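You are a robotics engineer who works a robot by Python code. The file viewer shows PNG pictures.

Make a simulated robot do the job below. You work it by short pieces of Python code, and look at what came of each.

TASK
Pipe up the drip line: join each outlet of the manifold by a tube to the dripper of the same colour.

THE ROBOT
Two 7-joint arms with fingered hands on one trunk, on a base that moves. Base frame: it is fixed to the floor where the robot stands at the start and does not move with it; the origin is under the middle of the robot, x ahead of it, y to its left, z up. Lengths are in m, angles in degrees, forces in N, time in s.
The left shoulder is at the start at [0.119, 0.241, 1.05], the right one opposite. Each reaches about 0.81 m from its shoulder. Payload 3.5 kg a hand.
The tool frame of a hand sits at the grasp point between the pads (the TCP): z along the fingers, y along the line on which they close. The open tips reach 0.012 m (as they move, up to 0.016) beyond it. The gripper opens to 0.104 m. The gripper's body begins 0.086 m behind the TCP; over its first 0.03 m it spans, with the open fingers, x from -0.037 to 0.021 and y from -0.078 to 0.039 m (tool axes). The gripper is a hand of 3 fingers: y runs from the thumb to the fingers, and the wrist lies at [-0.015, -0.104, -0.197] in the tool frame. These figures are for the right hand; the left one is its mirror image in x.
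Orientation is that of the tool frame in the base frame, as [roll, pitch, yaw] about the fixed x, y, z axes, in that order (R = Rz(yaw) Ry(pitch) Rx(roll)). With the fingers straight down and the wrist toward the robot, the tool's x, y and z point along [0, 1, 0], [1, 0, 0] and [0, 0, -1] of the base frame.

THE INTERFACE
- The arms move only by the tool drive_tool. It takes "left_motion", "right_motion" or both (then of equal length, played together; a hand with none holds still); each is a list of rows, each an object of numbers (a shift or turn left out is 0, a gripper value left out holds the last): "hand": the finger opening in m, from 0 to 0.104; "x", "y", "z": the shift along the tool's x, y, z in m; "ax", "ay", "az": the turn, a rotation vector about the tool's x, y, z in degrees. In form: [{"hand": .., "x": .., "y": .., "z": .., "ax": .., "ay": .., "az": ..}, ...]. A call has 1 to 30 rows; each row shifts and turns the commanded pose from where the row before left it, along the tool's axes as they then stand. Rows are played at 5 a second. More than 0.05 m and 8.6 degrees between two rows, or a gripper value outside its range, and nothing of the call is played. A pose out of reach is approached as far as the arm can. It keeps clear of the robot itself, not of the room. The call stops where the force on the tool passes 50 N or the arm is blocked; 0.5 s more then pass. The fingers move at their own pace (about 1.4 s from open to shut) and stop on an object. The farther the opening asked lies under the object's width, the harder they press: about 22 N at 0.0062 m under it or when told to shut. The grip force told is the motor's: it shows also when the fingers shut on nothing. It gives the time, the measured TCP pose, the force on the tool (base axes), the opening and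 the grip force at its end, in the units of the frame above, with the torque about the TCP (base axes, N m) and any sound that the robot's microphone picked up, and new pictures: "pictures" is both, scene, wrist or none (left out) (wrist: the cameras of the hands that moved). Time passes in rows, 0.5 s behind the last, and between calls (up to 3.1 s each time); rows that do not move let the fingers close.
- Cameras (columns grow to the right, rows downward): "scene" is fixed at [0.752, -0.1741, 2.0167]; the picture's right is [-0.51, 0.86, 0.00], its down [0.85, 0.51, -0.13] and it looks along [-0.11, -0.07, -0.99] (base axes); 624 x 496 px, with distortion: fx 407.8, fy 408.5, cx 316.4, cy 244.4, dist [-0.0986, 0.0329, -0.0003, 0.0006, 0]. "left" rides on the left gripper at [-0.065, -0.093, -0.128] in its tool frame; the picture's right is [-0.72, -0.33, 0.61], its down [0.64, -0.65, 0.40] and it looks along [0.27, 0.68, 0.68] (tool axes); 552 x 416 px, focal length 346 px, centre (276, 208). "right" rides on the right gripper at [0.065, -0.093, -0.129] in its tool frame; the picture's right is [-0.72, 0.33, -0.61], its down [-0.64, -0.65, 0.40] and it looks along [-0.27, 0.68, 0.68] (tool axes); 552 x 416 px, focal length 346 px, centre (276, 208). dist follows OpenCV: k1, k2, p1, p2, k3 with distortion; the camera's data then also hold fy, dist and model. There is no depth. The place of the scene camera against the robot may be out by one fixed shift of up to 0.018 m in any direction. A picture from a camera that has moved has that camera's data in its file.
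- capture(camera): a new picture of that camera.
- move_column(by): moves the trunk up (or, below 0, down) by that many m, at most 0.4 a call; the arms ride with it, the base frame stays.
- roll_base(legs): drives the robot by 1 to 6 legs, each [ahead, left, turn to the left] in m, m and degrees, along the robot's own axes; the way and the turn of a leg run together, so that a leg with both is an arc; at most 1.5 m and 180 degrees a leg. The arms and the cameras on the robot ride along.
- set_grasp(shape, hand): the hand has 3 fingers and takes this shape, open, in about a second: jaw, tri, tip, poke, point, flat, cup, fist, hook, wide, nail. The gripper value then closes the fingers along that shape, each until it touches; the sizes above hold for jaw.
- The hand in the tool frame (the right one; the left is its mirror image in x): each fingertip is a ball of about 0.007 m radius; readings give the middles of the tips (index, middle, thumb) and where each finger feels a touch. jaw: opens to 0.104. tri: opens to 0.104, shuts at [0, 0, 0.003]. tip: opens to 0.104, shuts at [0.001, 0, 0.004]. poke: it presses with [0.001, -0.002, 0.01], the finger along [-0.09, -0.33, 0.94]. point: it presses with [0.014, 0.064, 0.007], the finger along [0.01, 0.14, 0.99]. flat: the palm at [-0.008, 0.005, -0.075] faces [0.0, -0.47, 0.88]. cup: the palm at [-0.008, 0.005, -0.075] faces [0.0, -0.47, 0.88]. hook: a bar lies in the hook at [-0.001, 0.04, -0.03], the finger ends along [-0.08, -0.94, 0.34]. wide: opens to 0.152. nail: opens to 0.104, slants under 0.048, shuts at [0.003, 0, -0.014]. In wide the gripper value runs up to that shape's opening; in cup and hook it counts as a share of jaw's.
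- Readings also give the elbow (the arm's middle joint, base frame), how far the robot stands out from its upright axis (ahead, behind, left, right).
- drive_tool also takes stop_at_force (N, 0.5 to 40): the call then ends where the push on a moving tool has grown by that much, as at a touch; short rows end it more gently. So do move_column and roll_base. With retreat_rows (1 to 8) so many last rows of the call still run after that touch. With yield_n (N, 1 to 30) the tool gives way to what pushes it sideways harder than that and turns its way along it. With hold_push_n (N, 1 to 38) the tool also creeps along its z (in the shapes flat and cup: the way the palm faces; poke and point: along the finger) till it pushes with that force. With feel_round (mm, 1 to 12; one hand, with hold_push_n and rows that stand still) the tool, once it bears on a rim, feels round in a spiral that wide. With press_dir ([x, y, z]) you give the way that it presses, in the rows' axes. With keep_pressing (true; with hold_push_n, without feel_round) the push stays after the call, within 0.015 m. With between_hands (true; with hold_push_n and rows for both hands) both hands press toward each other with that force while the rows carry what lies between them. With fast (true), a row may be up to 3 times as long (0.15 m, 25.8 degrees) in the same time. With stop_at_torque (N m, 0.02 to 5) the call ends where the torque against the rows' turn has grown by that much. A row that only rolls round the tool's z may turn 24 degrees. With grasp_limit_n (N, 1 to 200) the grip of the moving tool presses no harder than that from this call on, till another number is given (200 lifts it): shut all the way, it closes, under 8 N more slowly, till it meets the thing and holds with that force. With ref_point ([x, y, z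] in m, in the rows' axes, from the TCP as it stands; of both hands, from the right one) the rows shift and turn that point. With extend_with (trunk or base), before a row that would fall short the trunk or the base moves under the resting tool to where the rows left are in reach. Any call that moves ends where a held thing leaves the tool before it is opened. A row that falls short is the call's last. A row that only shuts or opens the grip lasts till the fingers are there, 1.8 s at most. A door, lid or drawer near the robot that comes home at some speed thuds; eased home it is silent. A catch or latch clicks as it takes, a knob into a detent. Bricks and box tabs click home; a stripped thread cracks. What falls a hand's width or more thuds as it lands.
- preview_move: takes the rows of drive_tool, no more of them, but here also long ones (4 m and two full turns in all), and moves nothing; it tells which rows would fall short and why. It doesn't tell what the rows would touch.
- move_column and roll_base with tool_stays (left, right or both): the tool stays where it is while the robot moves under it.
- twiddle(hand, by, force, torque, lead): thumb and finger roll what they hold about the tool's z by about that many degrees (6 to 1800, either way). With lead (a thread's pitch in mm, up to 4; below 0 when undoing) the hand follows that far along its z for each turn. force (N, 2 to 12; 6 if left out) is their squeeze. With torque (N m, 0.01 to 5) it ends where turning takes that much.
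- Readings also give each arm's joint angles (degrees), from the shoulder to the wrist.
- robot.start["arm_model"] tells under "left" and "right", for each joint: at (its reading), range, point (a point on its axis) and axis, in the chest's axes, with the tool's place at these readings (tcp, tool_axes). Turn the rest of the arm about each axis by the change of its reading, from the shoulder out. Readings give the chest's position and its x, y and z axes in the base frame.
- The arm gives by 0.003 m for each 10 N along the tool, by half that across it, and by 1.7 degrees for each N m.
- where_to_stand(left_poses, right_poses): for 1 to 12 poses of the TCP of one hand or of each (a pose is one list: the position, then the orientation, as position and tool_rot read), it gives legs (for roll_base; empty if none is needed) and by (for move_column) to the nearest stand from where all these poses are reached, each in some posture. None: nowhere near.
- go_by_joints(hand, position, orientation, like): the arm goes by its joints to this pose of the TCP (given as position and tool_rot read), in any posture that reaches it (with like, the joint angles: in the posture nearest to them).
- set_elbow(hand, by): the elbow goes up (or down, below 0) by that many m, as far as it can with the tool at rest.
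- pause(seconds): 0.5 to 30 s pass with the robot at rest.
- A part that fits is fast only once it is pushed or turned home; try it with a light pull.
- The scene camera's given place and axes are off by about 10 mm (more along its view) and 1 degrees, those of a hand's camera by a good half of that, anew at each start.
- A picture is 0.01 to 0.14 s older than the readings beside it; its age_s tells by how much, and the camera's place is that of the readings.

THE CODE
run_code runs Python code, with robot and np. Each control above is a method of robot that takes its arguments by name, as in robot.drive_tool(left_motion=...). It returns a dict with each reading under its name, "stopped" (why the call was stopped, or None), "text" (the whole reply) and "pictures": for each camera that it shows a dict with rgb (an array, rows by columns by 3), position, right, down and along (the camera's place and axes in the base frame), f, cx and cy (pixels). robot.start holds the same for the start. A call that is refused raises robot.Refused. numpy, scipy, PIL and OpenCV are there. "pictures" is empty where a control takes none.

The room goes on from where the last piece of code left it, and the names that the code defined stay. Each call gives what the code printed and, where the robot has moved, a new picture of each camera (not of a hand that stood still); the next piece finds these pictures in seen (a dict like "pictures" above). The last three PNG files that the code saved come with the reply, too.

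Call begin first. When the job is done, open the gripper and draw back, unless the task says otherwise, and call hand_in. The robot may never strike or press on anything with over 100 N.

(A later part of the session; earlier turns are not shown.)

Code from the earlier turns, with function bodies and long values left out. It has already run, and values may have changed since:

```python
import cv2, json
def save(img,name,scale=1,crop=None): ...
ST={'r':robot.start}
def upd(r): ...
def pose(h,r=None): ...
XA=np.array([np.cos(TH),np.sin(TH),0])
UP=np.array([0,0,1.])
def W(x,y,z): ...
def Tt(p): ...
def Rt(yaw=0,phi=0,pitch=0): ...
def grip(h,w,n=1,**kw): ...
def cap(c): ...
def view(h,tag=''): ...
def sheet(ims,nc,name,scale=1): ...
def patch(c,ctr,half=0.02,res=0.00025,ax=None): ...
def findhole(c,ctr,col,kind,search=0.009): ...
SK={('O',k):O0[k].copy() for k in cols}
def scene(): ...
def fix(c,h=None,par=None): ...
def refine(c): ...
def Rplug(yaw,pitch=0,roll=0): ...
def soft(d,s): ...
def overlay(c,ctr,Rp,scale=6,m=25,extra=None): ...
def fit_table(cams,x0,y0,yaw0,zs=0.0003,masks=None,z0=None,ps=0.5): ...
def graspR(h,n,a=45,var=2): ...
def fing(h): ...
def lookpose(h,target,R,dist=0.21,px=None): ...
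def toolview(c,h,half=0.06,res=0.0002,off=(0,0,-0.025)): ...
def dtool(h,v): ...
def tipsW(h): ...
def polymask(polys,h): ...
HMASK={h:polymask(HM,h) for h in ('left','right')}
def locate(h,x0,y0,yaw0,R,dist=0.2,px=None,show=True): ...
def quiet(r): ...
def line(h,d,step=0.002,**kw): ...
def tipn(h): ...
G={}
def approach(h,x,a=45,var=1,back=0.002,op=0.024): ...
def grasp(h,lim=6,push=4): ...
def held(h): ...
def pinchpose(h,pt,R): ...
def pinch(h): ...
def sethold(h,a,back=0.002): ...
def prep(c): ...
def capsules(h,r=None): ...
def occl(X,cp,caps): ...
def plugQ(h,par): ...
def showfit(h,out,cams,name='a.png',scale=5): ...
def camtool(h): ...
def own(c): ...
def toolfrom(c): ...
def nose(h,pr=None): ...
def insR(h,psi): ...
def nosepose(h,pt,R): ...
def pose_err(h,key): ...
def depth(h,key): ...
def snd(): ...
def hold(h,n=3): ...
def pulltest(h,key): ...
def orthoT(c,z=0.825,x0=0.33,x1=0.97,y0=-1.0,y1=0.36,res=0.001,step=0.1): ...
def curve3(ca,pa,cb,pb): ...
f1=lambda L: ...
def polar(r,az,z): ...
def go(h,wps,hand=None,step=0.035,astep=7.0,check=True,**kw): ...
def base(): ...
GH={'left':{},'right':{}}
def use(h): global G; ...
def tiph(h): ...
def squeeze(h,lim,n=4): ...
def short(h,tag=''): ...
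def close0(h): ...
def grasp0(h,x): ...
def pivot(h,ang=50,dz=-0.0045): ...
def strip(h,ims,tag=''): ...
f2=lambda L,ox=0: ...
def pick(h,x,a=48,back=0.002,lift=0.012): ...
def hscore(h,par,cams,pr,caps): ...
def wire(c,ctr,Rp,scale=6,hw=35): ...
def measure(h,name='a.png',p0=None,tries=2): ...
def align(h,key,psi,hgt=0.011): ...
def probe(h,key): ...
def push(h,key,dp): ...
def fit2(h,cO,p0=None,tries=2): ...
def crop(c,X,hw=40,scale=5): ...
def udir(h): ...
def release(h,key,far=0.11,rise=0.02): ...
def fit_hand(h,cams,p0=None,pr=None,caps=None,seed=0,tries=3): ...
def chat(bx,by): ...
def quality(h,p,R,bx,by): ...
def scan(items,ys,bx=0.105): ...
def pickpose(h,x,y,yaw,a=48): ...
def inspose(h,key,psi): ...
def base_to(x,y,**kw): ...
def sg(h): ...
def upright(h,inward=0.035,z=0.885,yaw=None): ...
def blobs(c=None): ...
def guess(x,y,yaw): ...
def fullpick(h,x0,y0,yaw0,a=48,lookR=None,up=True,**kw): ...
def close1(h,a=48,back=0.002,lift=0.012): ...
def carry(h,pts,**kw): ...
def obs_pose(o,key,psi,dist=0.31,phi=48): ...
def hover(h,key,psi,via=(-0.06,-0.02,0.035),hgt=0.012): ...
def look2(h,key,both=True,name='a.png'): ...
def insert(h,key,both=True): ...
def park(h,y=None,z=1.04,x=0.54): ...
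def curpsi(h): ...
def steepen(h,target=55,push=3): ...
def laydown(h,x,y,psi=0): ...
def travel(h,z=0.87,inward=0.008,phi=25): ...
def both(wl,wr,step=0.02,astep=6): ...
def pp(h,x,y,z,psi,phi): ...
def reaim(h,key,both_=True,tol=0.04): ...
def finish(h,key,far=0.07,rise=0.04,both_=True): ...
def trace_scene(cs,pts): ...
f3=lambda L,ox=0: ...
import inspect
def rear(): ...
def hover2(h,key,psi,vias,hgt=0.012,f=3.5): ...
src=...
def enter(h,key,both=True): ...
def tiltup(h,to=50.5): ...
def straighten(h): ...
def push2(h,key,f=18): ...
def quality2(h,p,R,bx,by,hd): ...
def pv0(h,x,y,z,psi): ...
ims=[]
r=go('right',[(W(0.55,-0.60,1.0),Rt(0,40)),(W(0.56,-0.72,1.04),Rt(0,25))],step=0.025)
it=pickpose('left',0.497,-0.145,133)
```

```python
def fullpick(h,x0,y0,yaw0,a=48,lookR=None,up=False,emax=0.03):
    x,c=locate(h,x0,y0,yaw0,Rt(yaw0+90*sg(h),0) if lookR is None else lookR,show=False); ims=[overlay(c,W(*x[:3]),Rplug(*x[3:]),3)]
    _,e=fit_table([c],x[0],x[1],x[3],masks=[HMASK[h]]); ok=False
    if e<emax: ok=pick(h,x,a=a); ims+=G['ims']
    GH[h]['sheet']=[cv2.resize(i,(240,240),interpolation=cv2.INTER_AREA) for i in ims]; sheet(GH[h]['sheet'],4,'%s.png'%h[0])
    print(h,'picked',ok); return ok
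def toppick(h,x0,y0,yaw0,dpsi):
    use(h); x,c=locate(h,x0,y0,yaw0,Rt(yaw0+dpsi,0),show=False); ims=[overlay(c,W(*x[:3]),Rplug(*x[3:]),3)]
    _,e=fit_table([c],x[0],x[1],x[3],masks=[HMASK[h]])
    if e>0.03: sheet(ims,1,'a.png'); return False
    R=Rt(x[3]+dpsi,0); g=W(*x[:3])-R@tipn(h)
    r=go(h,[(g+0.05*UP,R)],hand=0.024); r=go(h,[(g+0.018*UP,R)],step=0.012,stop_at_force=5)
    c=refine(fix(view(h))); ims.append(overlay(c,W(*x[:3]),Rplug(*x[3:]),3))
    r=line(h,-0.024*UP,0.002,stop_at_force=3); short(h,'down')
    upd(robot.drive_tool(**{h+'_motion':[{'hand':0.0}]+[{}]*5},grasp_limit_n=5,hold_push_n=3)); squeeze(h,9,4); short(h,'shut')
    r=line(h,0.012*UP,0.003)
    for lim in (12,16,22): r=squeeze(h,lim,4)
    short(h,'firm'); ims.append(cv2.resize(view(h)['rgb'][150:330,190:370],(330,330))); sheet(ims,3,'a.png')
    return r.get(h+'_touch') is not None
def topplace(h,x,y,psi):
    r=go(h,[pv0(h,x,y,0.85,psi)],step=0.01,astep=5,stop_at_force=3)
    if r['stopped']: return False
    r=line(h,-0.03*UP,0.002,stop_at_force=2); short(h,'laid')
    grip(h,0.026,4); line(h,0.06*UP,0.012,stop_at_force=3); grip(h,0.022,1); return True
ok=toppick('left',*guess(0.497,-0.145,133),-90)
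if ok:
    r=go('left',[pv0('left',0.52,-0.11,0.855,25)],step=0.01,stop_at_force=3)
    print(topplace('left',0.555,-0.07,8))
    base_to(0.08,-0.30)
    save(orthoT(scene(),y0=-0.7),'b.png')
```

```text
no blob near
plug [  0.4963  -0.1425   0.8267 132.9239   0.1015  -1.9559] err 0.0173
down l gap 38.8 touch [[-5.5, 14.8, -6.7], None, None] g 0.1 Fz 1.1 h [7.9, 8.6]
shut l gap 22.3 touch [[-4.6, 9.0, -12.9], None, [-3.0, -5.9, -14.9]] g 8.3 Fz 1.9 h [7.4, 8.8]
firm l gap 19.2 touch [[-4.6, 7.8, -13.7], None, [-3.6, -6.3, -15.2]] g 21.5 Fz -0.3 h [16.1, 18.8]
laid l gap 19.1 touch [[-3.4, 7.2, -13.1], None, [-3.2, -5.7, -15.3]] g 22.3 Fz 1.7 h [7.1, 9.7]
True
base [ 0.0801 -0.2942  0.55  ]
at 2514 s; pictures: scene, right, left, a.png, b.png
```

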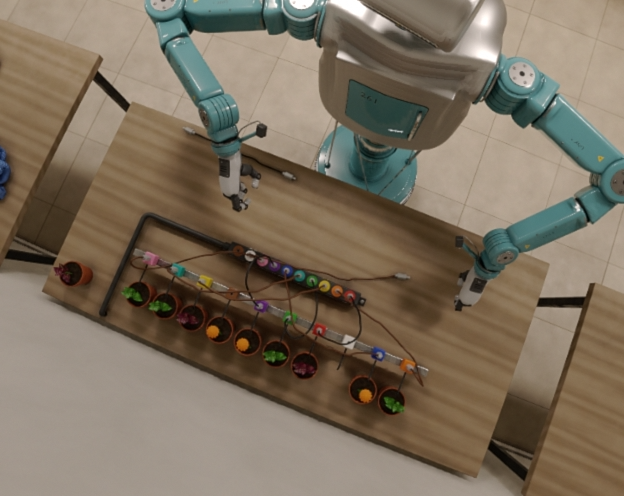

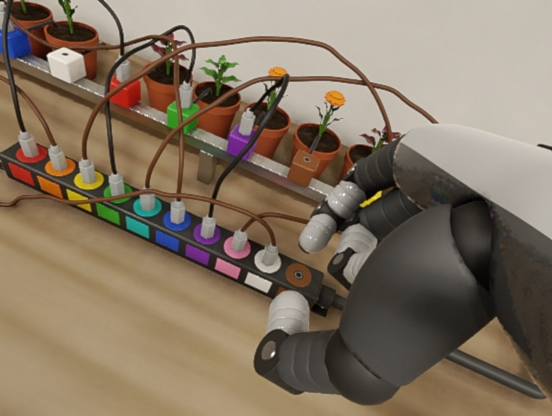

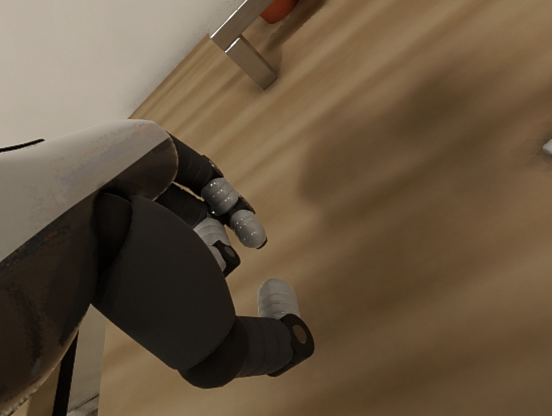

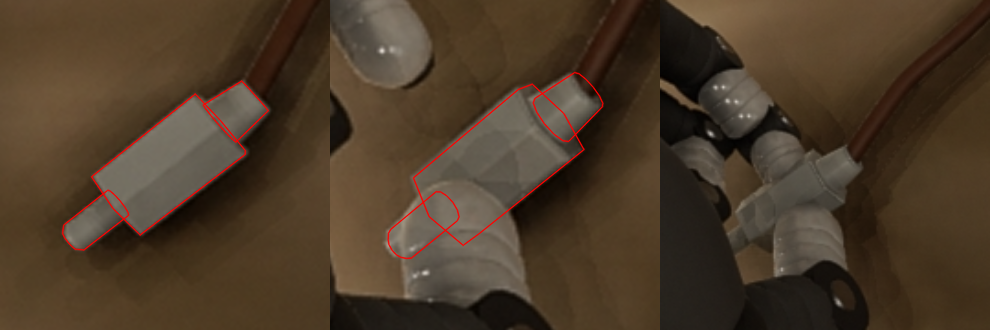

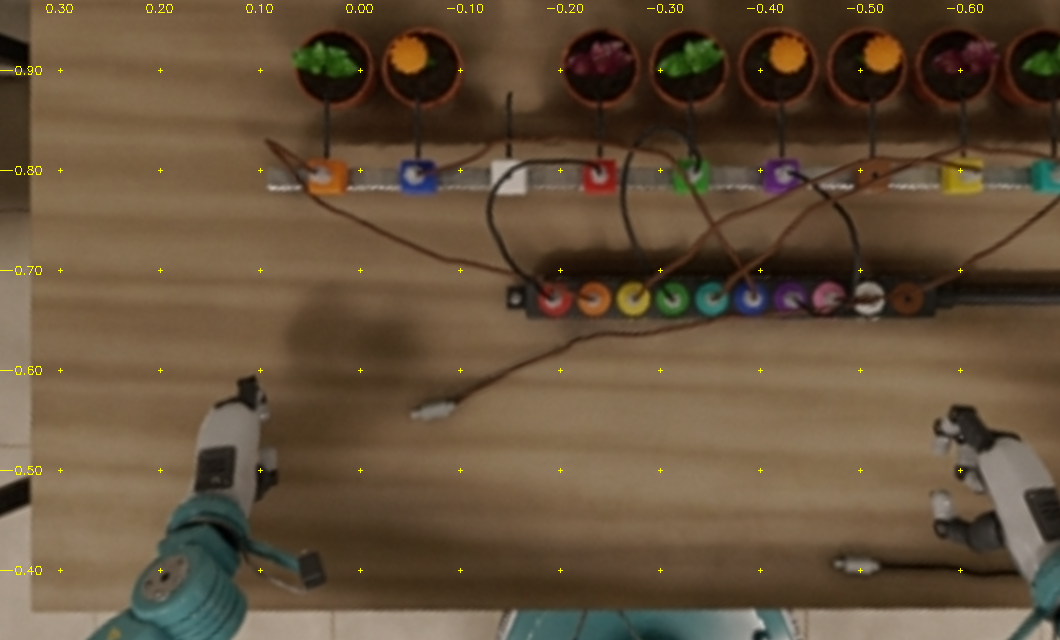

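```python
key=('D','white')
po,Ro=lookpose('right',SK[key]+0.012*UP,Rt(-12,48),0.41,(142,138)); print(Tt(po))
ok=fullpick('left',*guess(0.56,-0.073,100),a=52) and travel('left',phi=40)
if ok:
    base_to(0.10,-0.34,tool_stays='left')
    r=go('right',[(W(0.55,-0.60,1.0),Ro),(W(0.55,-0.45,0.98),Ro)],step=0.03)
    use('left'); v,im=measure('left',None,G['par'],1); short('left')
```

```text
[ 0.5795 -0.3346  0.9735]
guess 0.559 -0.076 102
plug [  0.5623  -0.075    0.8268 103.0052  -0.0319  -1.3859] err 0.0179
off target 0.0030 m 0.3 deg
elbow z 1.1405
down l gap 38.7 touch [[-5.9, 15.9, -5.7], None, [-6.3, -15.1, -8.0]] g 0.1 Fz 2.2 h [9.5, 10.2]
shut l gap 27.9 touch [[-2.2, 8.2, -8.8], None, [-2.9, -8.7, -12.1]] g 9.1 Fz 6.8 h [8.5, 10.5]
firm l gap 24.5 touch [[-2.0, 6.5, -11.6], None, [-4.2, -8.7, -12.0]] g 9.9 Fz -0.6 h [18.2, 19.1]
24.9 [ 1.  -0.2 -2.9] [50.1 -0.8 11.4]
left picked True
travel l gap 24.5 touch [[-1.8, 6.1, -11.8], None, [-4.2, -7.8, -11.4]] g 10.1 Fz -0.8 h [48.9, 50.2]
base [ 0.1059 -0.3357 -0.15  ]
22.1 [-0.  -0.2 -3.1] [49.8 -0.6 12.7]
 l gap 24.5 touch [[-2.8, 6.1, -11.6], None, [-4.2, -7.8, -11.7]] g 9.4 Fz 0.8 h [47.9, 49.2]
at 2536 s; pictures: scene, right, left, l.png
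```

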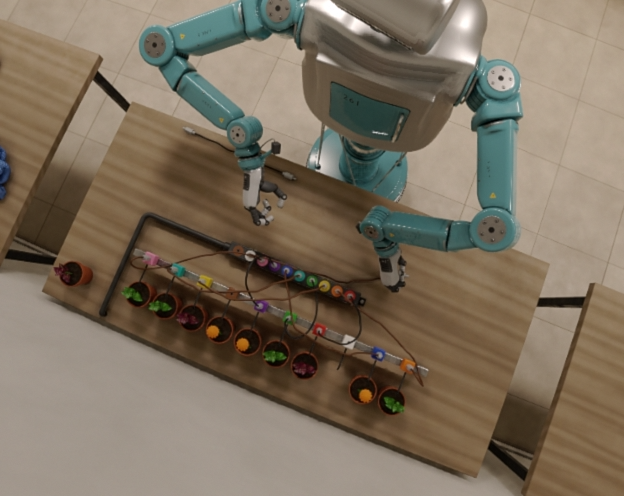

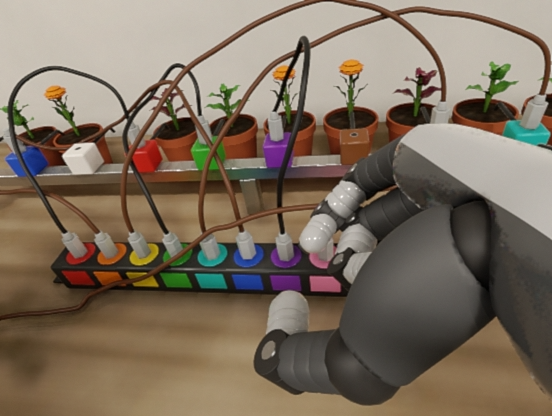

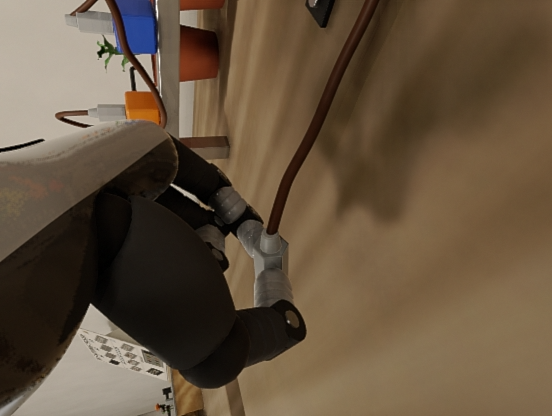

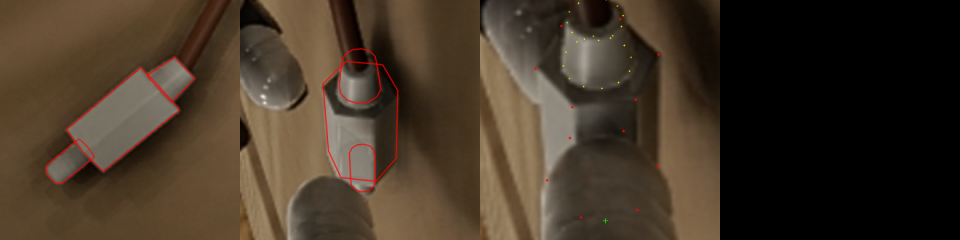

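```python
def chkheld(h):
    r=ST['r']
    if r['stopped'] or r.get(h+'_touch') is None: raise RuntimeError('stopped or not held: %s'%r['stopped'])
use('left')
r=go('left',[pp('left',0.575,-0.14,0.92,13,-12),pp('left',0.59,-0.22,0.98,12,12),pp('left',0.66,-0.21,1.05,5,8),pp('left',0.74,-0.188,1.05,0,10),pp('left',0.776,-0.17,1.015,0,26)],step=0.02,astep=7)
chkheld('left'); v,im=measure('left',None,G['par'],1); short('left')
r=go('right',[(po,Ro)],step=0.035)
c=view('right'); save(cv2.resize(c['rgb'][0:260,0:400],None,fx=2.4,fy=2.4,interpolation=cv2.INTER_CUBIC),'a.png')
```

```text
11.1 [ 1.3 -0.2 -2.8] [47.9  0.3  0.2]
 l gap 23.8 touch [[-3.1, 6.3, -12.0], None, [-4.5, -8.2, -13.2]] g 9.9 Fz -1.8 h [196.0, 196.9]
at 2544 s; pictures: scene, right, left, a.png
```

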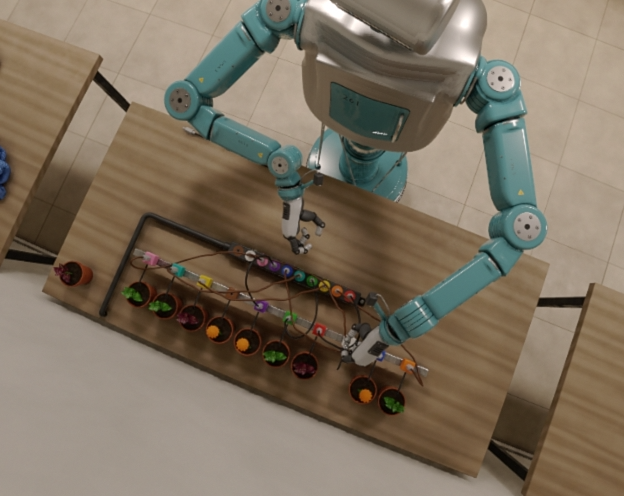

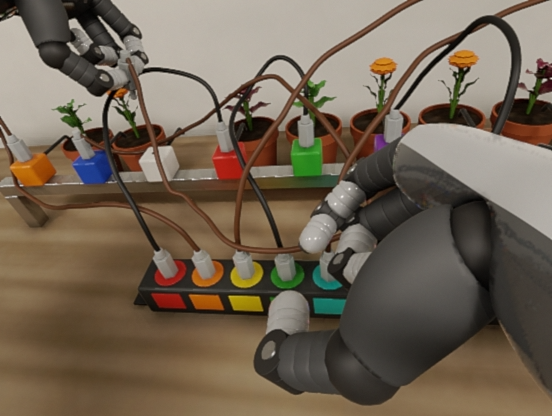

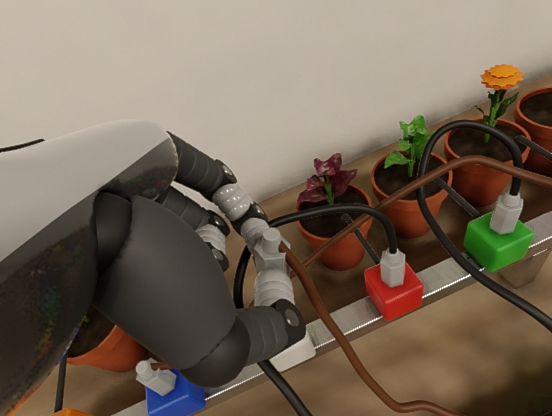

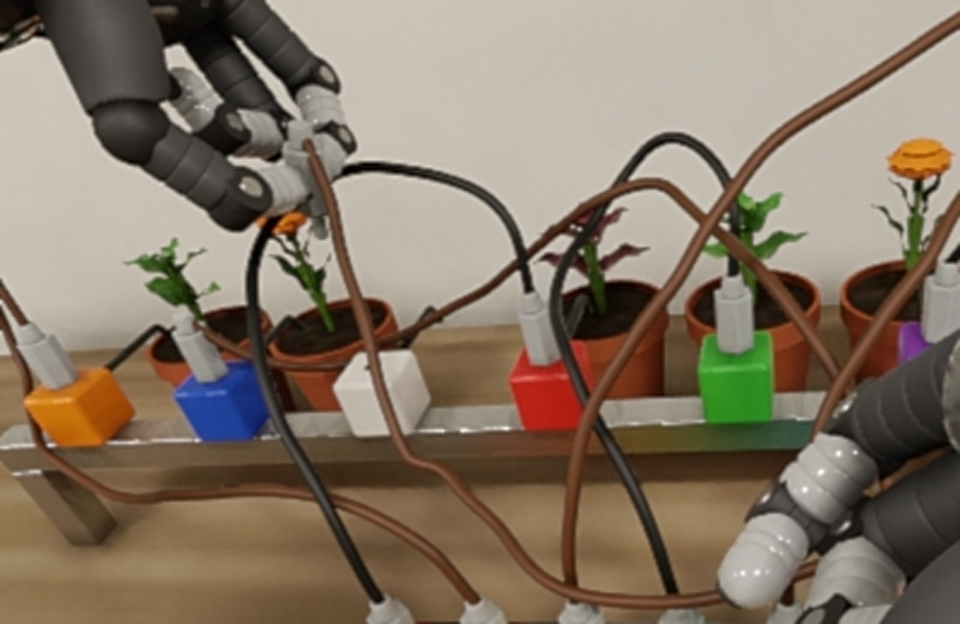

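```python
hover2('left',key,8,[(-0.008,-0.008,0.05),(-0.002,-0.003,0.028)])
chkheld('left')
look2('left',key,True)
c=view('right'); save(crop(fix(c),SK[key]+W(0,0.01,0.02),70,4),'b.png')
```

```text
13.3 [ 1.5 -1.  -3.9] [52.2  0.1 14.4]
[0.  0.2 0.4] [-0.02  0.    0.01]
30.6 [-0.2 -1.7 -3.3] [51.2  1.1 16. ]
nose [ 0.4 -1.  14.5] axis [ 0.017  0.018 -1.   ] holes [None, 1]
at 2548 s; pictures: scene, left, a.png, b.png
```

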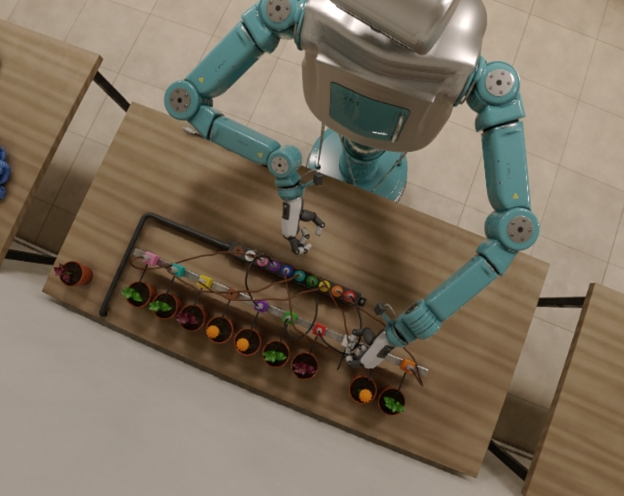

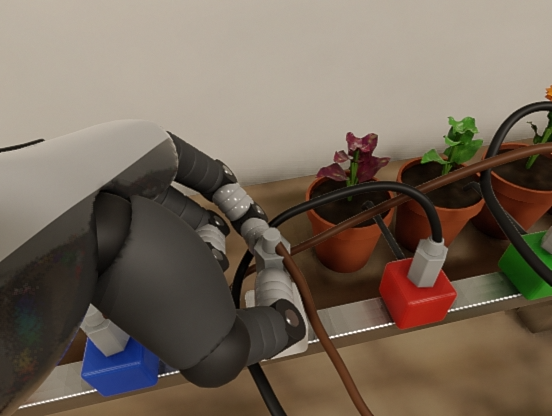

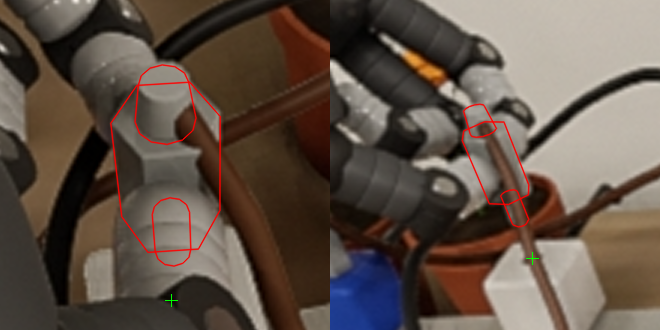

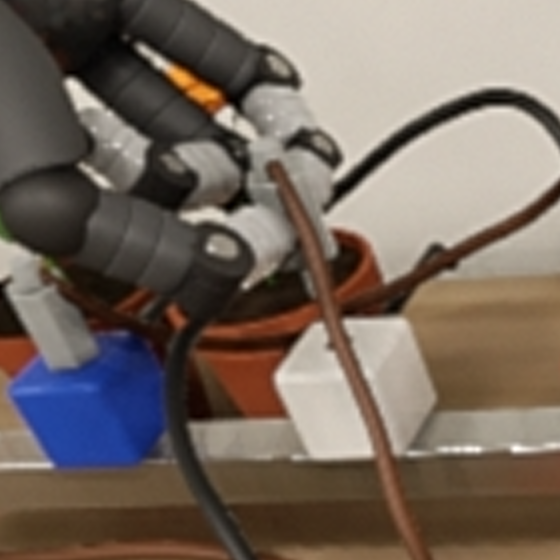

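```python
po,Ro=lookpose('right',SK[key]+0.012*UP,Rt(-32,48),0.37,(142,130)); print(Tt(po))
r=go('right',[(po,Ro)],step=0.02,stop_at_force=3); print(r['stopped'])
look2('left',key,True)
```

```text
[ 0.5633 -0.2417  0.9504]
off target 0.0033 m 0.5 deg
None
34.0 [ 0.1 -1.1 -3.8] [51.3  1.2 16.8]
nose [ 0.9 -1.4 14.2] axis [ 0.018  0.015 -1.   ] holes [None, 1]
at 2553 s; pictures: scene, right, a.png
```

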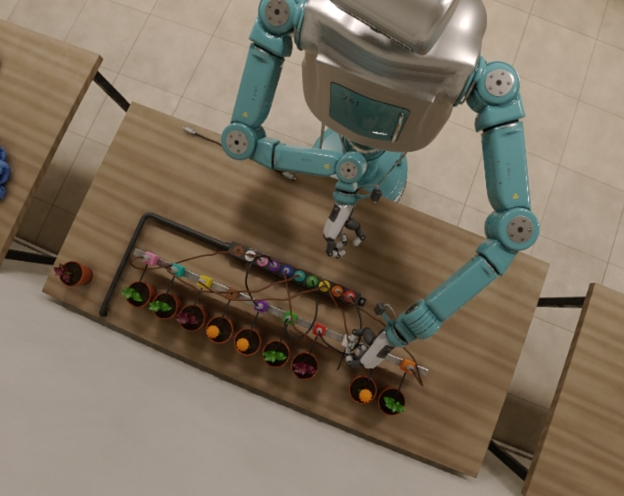

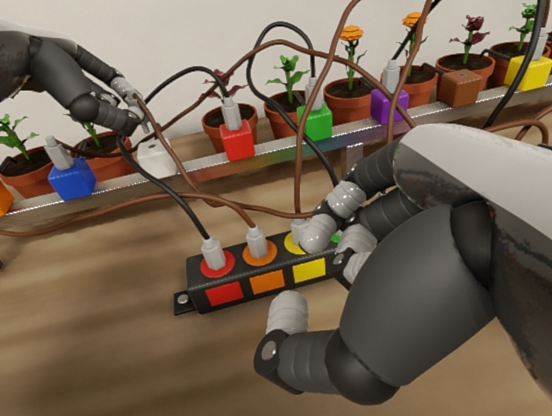

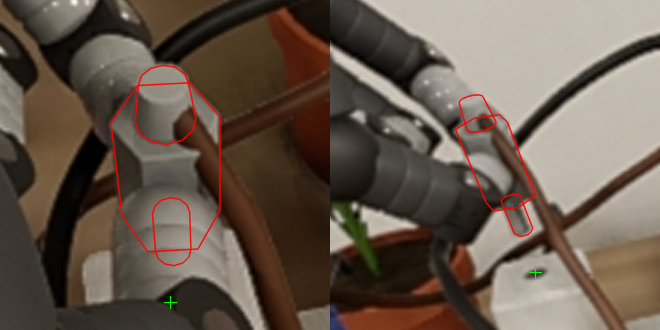

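```python
dp=enter('left',key); r=hold('left'); print(Tt(r['left_wrist_force']).round(1),Tt(r['left_wrist_torque']).round(2))
ok=False
if dp[2]<-3.5:
    ok=push2('left',key,16)
c=view('right'); save(crop(fix(c),SK[key]+W(0,-0.0,0.02),50,5),'a.png')
```

```text
24.7 [ 0.8 -1.7 -3.2] [50.3 -0.8 16.5]
nose [-1.4  0.2  3.1] axis [-0.021  0.028 -0.999] holes [None, None]
26.5 [ 1.9 -0.2 -4. ] [51.6  0.7 17.4]
nose [ 1.8 -0.6  2.1] axis [ 0.01   0.009 -1.   ] holes [None, None]
28.2 [ 0.4 -1.1 -3.9] [52.8  1.4 15.5]
nose [-0.2  0.2  3.2] axis [ 0.024 -0.008 -1.   ] holes [None, 1]
probe True [ 0.2 -0.4 -4.6] [] [ 0.02 -0.02  0.  ]
[ 0.7 -0.6 -0.2] [-0.03 -0.02  0.01]
push False [  0.8  -0.1 -12.9] [-3.7 -1.2 12.5] [ 0.08 -0.   -0.03] [('heard', 'snap')]
 l gap 24.4 touch [[-0.3, 5.0, -10.3], None, [-0.8, -8.4, -10.5]] g 21.9 Fz 12.5 h [116.7, 117.7]
at 2565 s; pictures: scene, left, a.png
```

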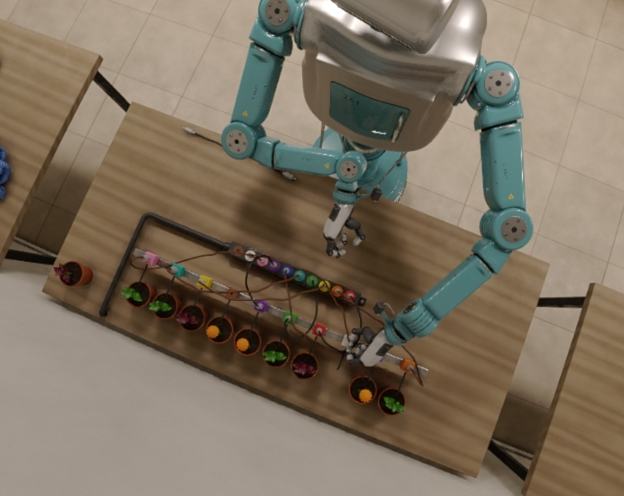

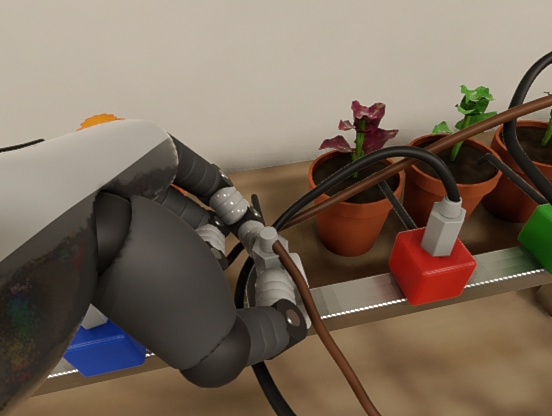

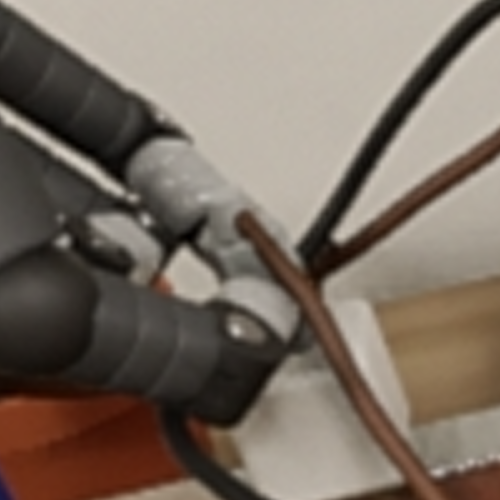

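```python
print(pulltest('left',key)); 
ok=release('left',key,0.028,0.03); print(ok)
c0=view('right'); p,R=pose('left')
if ok: r=go('left',[(p+0.06*UP+W(-0.01,0.01,0),None)],step=0.008,stop_at_force=2.5); print(r['stopped'])
c1=view('right')
sheet([cv2.resize(c['rgb'][0:300,20:330],None,fx=2.2,fy=2.2,interpolation=cv2.INTER_CUBIC) for c in (c0,c1)],2,'a.png')
```

```text
pull: F 3.6 -> -5.4 depth -12.6 -> -11.7 []
True
True
None
at 2579 s; pictures: scene, left, a.png
```

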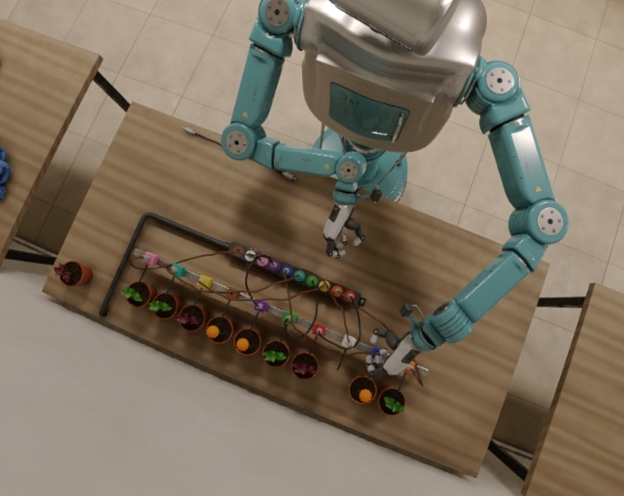

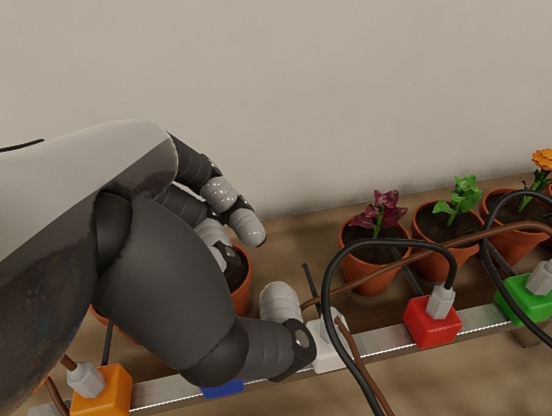

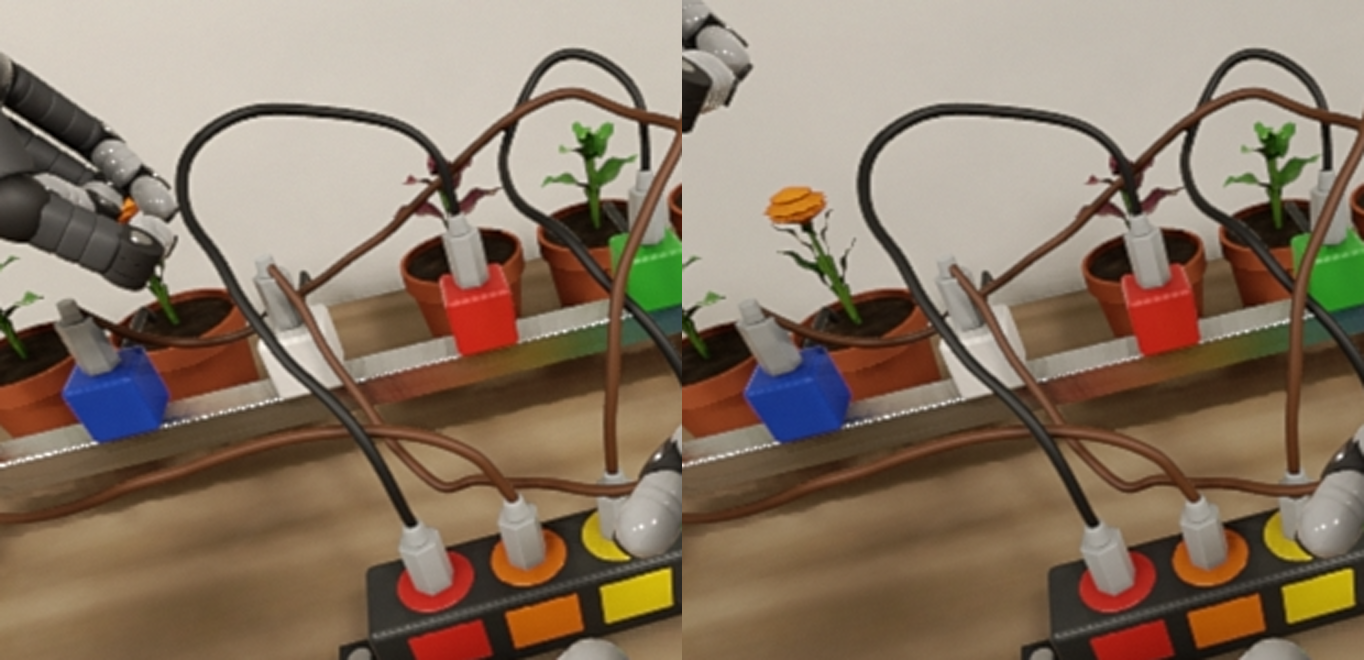

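```python
r=go('right',[(W(0.54,-0.36,0.98),Rt(-15,40)),(W(0.56,-0.62,1.04),Rt(0,20))],step=0.025)
p,R=pose('left'); r=go('left',[(p+W(-0.08,0.01,0.03),None),(W(0.55,-0.08,1.05),Rt(0,-15))],step=0.02,stop_at_force=3); print(r['stopped'])
base_to(0.0,-0.62)
ok=toppick('left',*guess(0.404,-0.498,90),-90)
if ok:
    r=go('left',[pv0('left',0.48,-0.495,0.855,-15),pv0('left',0.56,-0.48,0.855,-25),pv0('left',0.56,-0.42,0.855,-15)],step=0.01,stop_at_force=3)
    print(topplace('left',0.53,-0.40,-5))
    r=go('left',[(W(0.50,-0.30,1.0),Rt(0,-15))],step=0.025)
    save(orthoT(scene(),y1=0.0),'b.png')
```

```text
None
base [ 0.0034 -0.626   0.45  ]
guess 0.405 -0.499 89
plug [ 0.4066 -0.4964  0.8267 86.7086 -0.0247 -0.9763] err 0.0227
down l gap 39.5 touch [[-6.6, 14.4, -6.9], None, None] g 0.1 Fz 2.7 h [7.6, 9.2]
shut l gap 23.1 touch [[-4.0, 8.2, -12.6], None, [-2.9, -8.2, -15.4]] g 9.0 Fz 1.7 h [9.1, 10.1]
firm l gap 18.5 touch [[-4.6, 6.7, -14.3], None, [-2.5, -6.4, -14.7]] g 22.0 Fz -0.1 h [19.4, 22.2]
laid l gap 18.8 touch [[-2.9, 6.1, -12.4], None, [-2.4, -5.6, -14.6]] g 22.1 Fz 0.8 h [6.7, 8.1]
True
at 2633 s; pictures: scene, right, left, a.png, b.png
```

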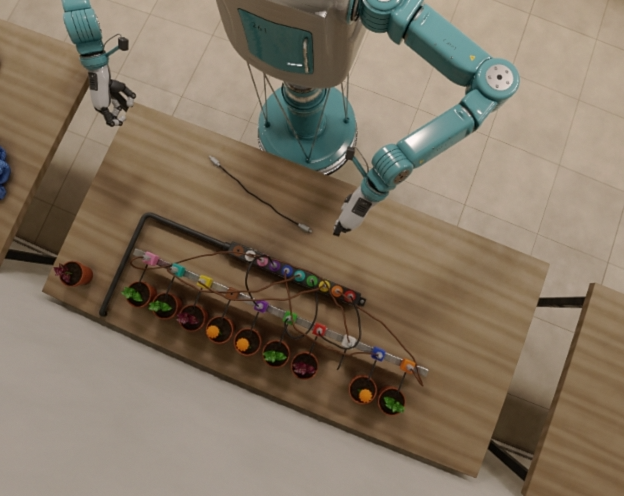

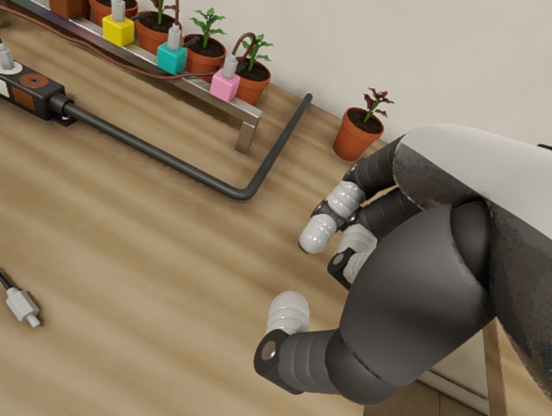

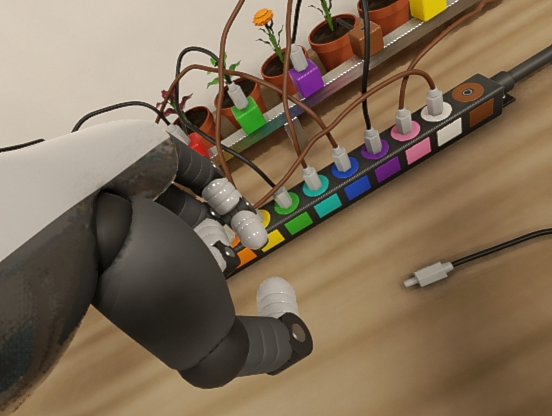

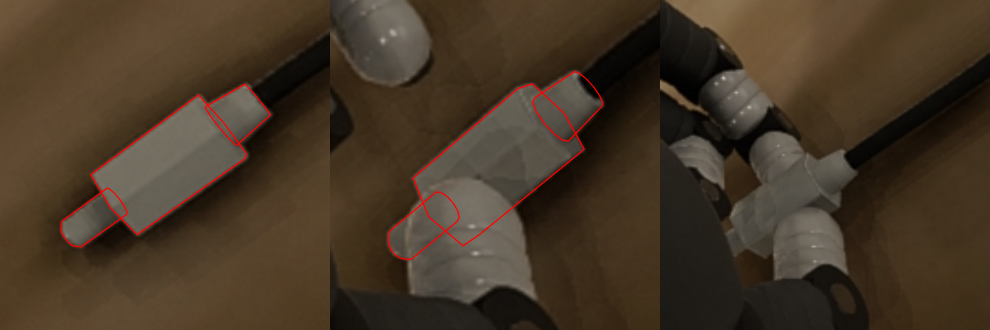

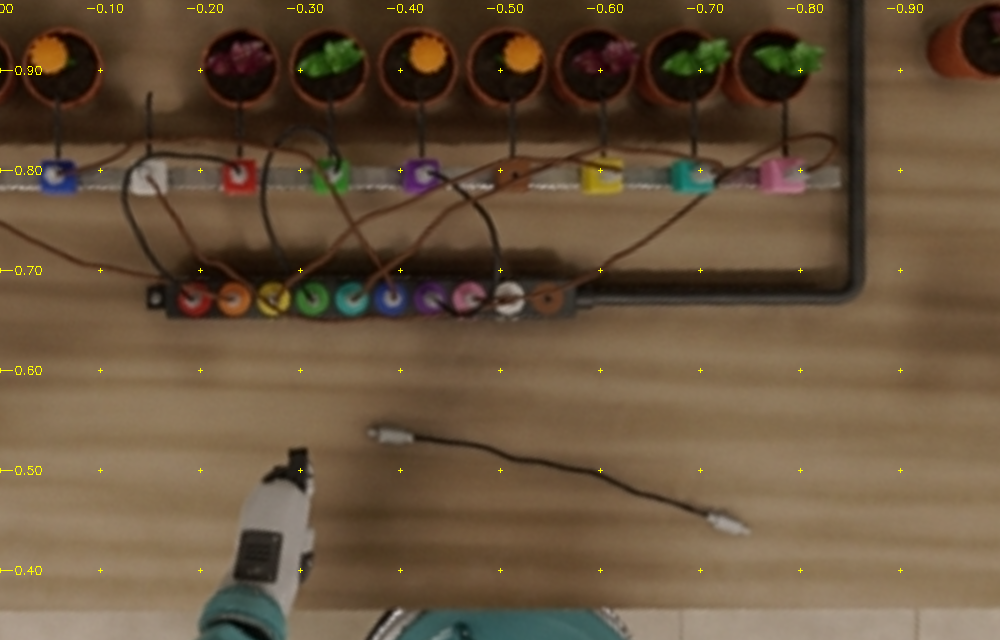

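```python
its=[pickpose('right',0.448,-0.727,-113),pickpose('left',0.535,-0.392,85)]
for bx in (0.1,0.05): print(bx,[[quality2(*it,bx,by,0) for it in its] for by in (-0.65,-0.6,-0.55,-0.5,-0.45)])
base_to(0.06,-0.55)
ok=fullpick('right',*guess(0.448,-0.727,-113),a=50) and travel('right',phi=-8,inward=0.02)
if ok:
    v,im=measure('right',None,G['par'],1)
    ok=fullpick('left',*guess(0.535,-0.392,85),a=52) and travel('left',phi=10,inward=0.015)
```

```text
0.1 [[-4, 17], [4, 17], [9, 17], [14, 16], [19, 13]]
0.05 [[2, 19], [6, 16], [10, 15], [14, 13], [12, 11]]
base [ 0.0585 -0.5531  0.55  ]
guess 0.447 -0.725 -110
plug [   0.4485   -0.7261    0.8269 -110.5189   -0.122     1.9655] err 0.0049
off target 0.0042 m 0.4 deg
elbow z 1.1471
down r gap 41.0 touch [None, None, [7.1, -13.5, -8.1]] g 0.1 Fz 2.1 h [8.8, 11.0]
shut r gap 27.0 touch [[1.8, 7.8, -8.9], None, [2.4, -9.2, -10.2]] g 9.2 Fz 5.5 h [7.2, 9.8]
firm r gap 26.2 touch [[0.0, 6.1, -10.2], None, [2.2, -9.4, -8.9]] g 9.7 Fz -0.1 h [18.2, 18.8]
25.1 [ 2.4 -0.3 -2.7] [ 48.7   0.7 -13.6]
right picked True
travel r gap 25.8 touch [[1.3, 5.1, -9.7], None, [0.6, -7.6, -9.5]] g 10.4 Fz 0.3 h [50.7, 51.7]
20.3 [ 1.7 -0.6 -3.8] [ 44.3   0.1 -10.5]
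no blob near
plug [ 0.5383 -0.3945  0.8266 80.32    0.2316 -1.9399] err 0.0572
left picked False
at 2656 s; pictures: scene, right, left, r.png, l.png
```

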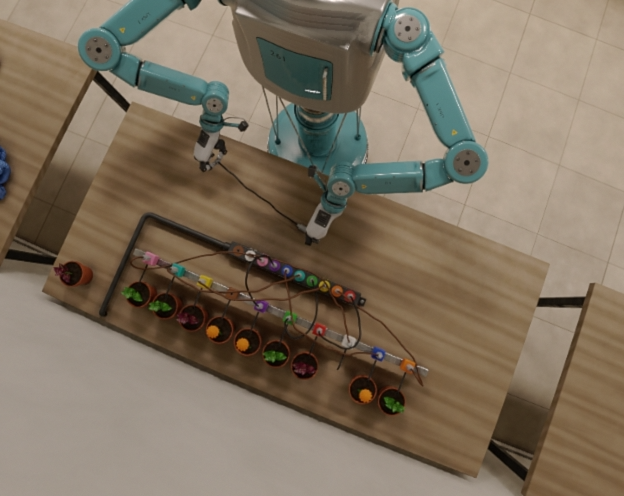

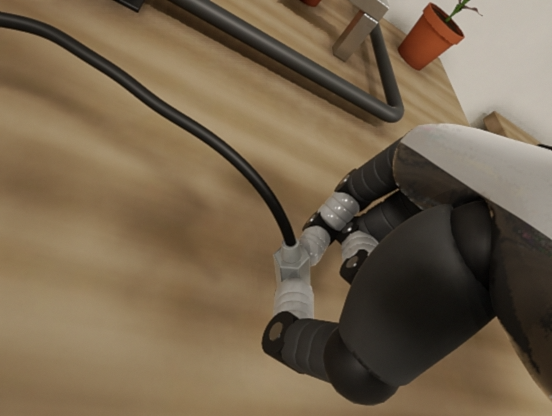

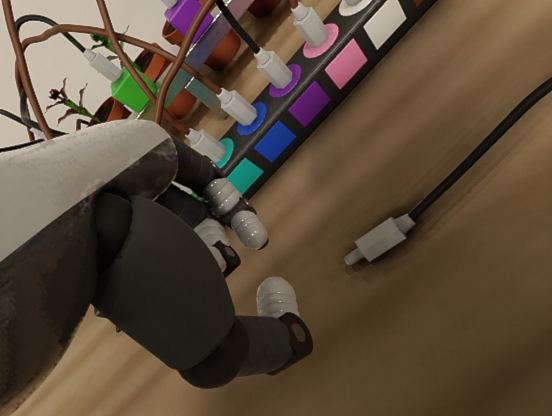

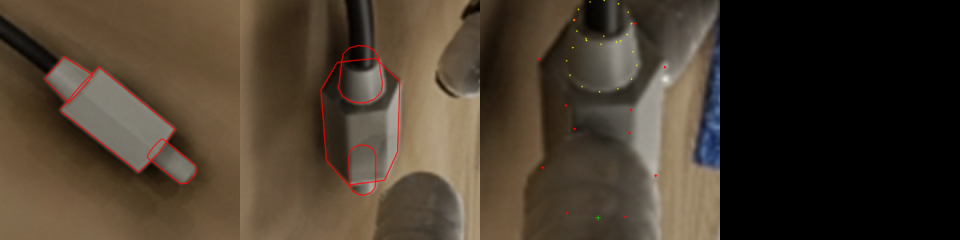

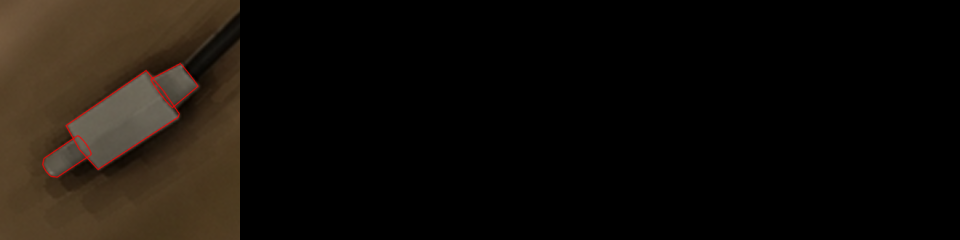

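```python
ok=pick('left',np.array([0.5383,-0.3945,0.8266,80.32,0.2316,-1.9399]),a=52) and travel('left',phi=10,inward=0.015)
sheet([cv2.resize(i,(240,240)) for i in G['ims']],2,'a.png'); print(ok)
its=[inspose('right',('O','brown'),-24),inspose('left',('D','brown'),22)]
print([[quality2(*it,0.1,by,0) for it in its] for by in (-0.7,-0.6,-0.55,-0.5,-0.45,-0.4)])
```

```text
elbow z 1.101
down l gap 38.9 touch [None, None, [-7.5, -13.6, -7.9]] g 0.1 Fz 1.3 h [7.3, 8.7]
shut l gap 26.7 touch [[-1.1, 8.3, -8.8], None, [-2.0, -9.3, -10.3]] g 9.2 Fz 5.6 h [7.5, 9.5]
firm l gap 24.9 touch [[-1.0, 6.4, -10.7], None, [-2.7, -8.3, -9.2]] g 9.7 Fz 0.2 h [17.1, 18.5]
22.1 [ 2.5 -0.7 -3. ] [53.8 -0.5  8.2]
travel l gap 24.9 touch [[-1.3, 5.5, -10.1], None, [-2.3, -7.7, -10.0]] g 9.7 Fz -0.1 h [50.6, 53.0]
True
[[11, 46], [25, 40], [31, 35], [36, 29], [42, 23], [48, 15]]
at 2671 s; pictures: scene, left, a.png
```

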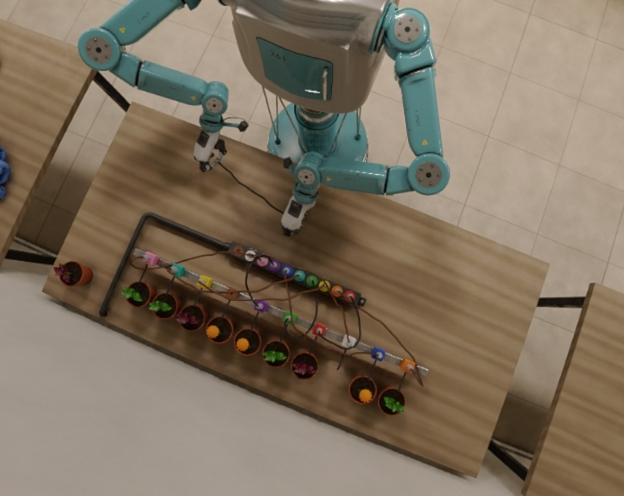

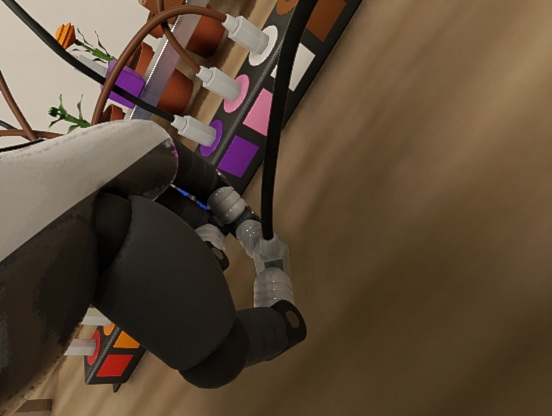

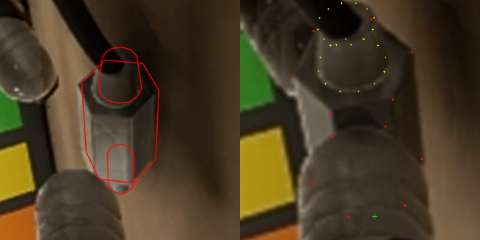

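```python
both(pp('left',0.52,-0.42,0.95,0,20),pp('right',0.50,-0.665,0.95,-10,20))
base_to(0.10,-0.52)
print(Tt(pinch('left')),Tt(pinch('right')))
both(pp('left',0.55,-0.38,0.945,12,42),pp('right',0.575,-0.56,0.94,-18,45))
for h in ('left','right'):
    use(h); measure(h,None,G['par'],1); chkheld(h)
key=('O','brown'); use('right'); R=insR('right',-22)
r=go('right',[nosepose('right',SK[key]+W(-0.07,-0.012,0.02),R)],step=0.012,stop_at_force=3); chkheld('right')
p,Ro=obs_pose('left',key,12,0.32); print(Tt(p))
r=go('left',[(p-0.012*XA,Ro)],step=0.02); chkheld('left')
r=go('right',[nosepose('right',SK[key]+W(0,0,0.014),R)],step=0.006,stop_at_force=3); chkheld('right')
v,im=measure('right',None,G['par'],1); R=insR('right',-22)
r=go('right',[nosepose('right',SK[key]+W(0,0,0.012),R)],step=0.004,stop_at_force=3)
look2('right',key,True)
```

```text
base [ 0.1014 -0.515   0.45  ]
[ 0.562  -0.3871  0.9486] [ 0.54   -0.6335  0.9503]
19.0 [ 2.2 -0.6 -3.6] [52.9 -0.1  8.4]
23.2 [ 1.8 -0.7 -4.1] [43.3  0.  -7.3]
[ 0.576  -0.404   0.9265]
24.2 [ 1.9 -0.6 -4.7] [ 44.    0.2 -12. ]
45.7 [-1.3 -3.  -3.5] [ 44.1   1.  -15.9]
nose [-1.7  0.3 14.4] axis [ 0.011 -0.007 -1.   ] holes [None, None]
at 2684 s; pictures: scene, right, left, a.png
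```

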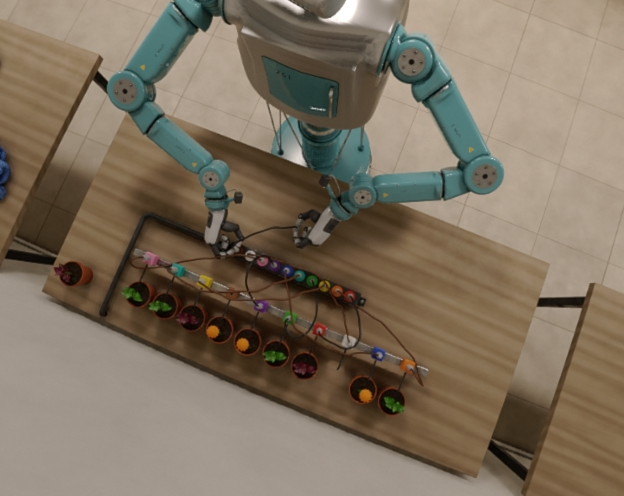

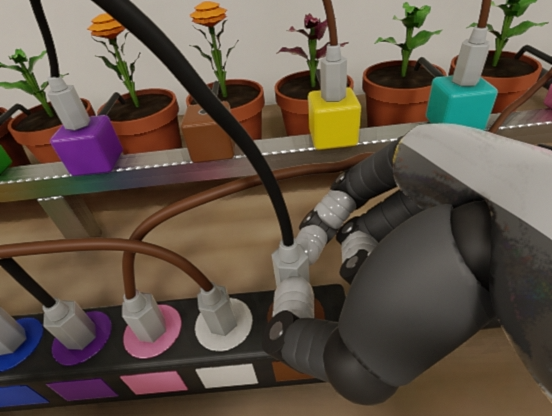

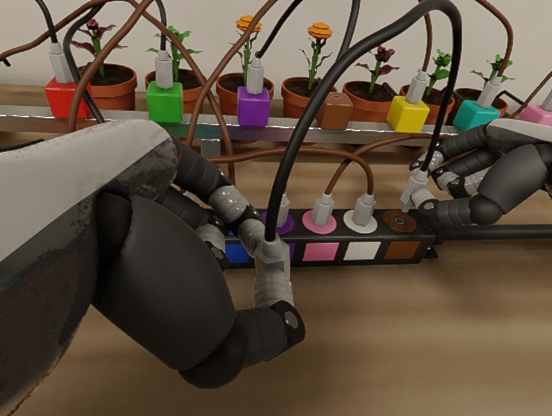

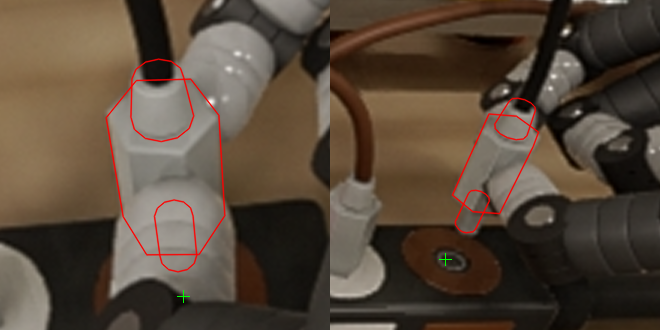

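```python
src=inspect.getsource(findhole).replace("    else:\n        ref=","    elif col=='brown': m=np.clip(((f[...,0]-f[...,2])/(f[...,0]+f[...,2]+25)-0.1)/0.25,0,1)\n    else:\n        ref="); exec(src)
c=fix(view('left')); o=findhole(c,SK[key],'brown','O'); print(o, Tt(o[2]-SK[key])*1000)
im,_,_=patch(c,o[2],0.02,0.0001); im=im.copy(); cv2.drawMarker(im,(200,200),(0,255,0),cv2.MARKER_CROSS,20,1); save(im,'b.png')
look2('right',key,True)
```

```text
(array([398.9476, 220.4699]), 0.5847741961479187, array([ 0.7459, -0.4342,  0.8606])) [-0.5969 -1.4738  0.    ]
53.0 [ 0.9 -1.6 -4.2] [ 43.6   0.1 -11.4]
nose [-0.6  0.4 12.2] axis [-0.007 -0.009 -1.   ] holes [None, 2]
at 2684 s; pictures: b.png, a.png
```

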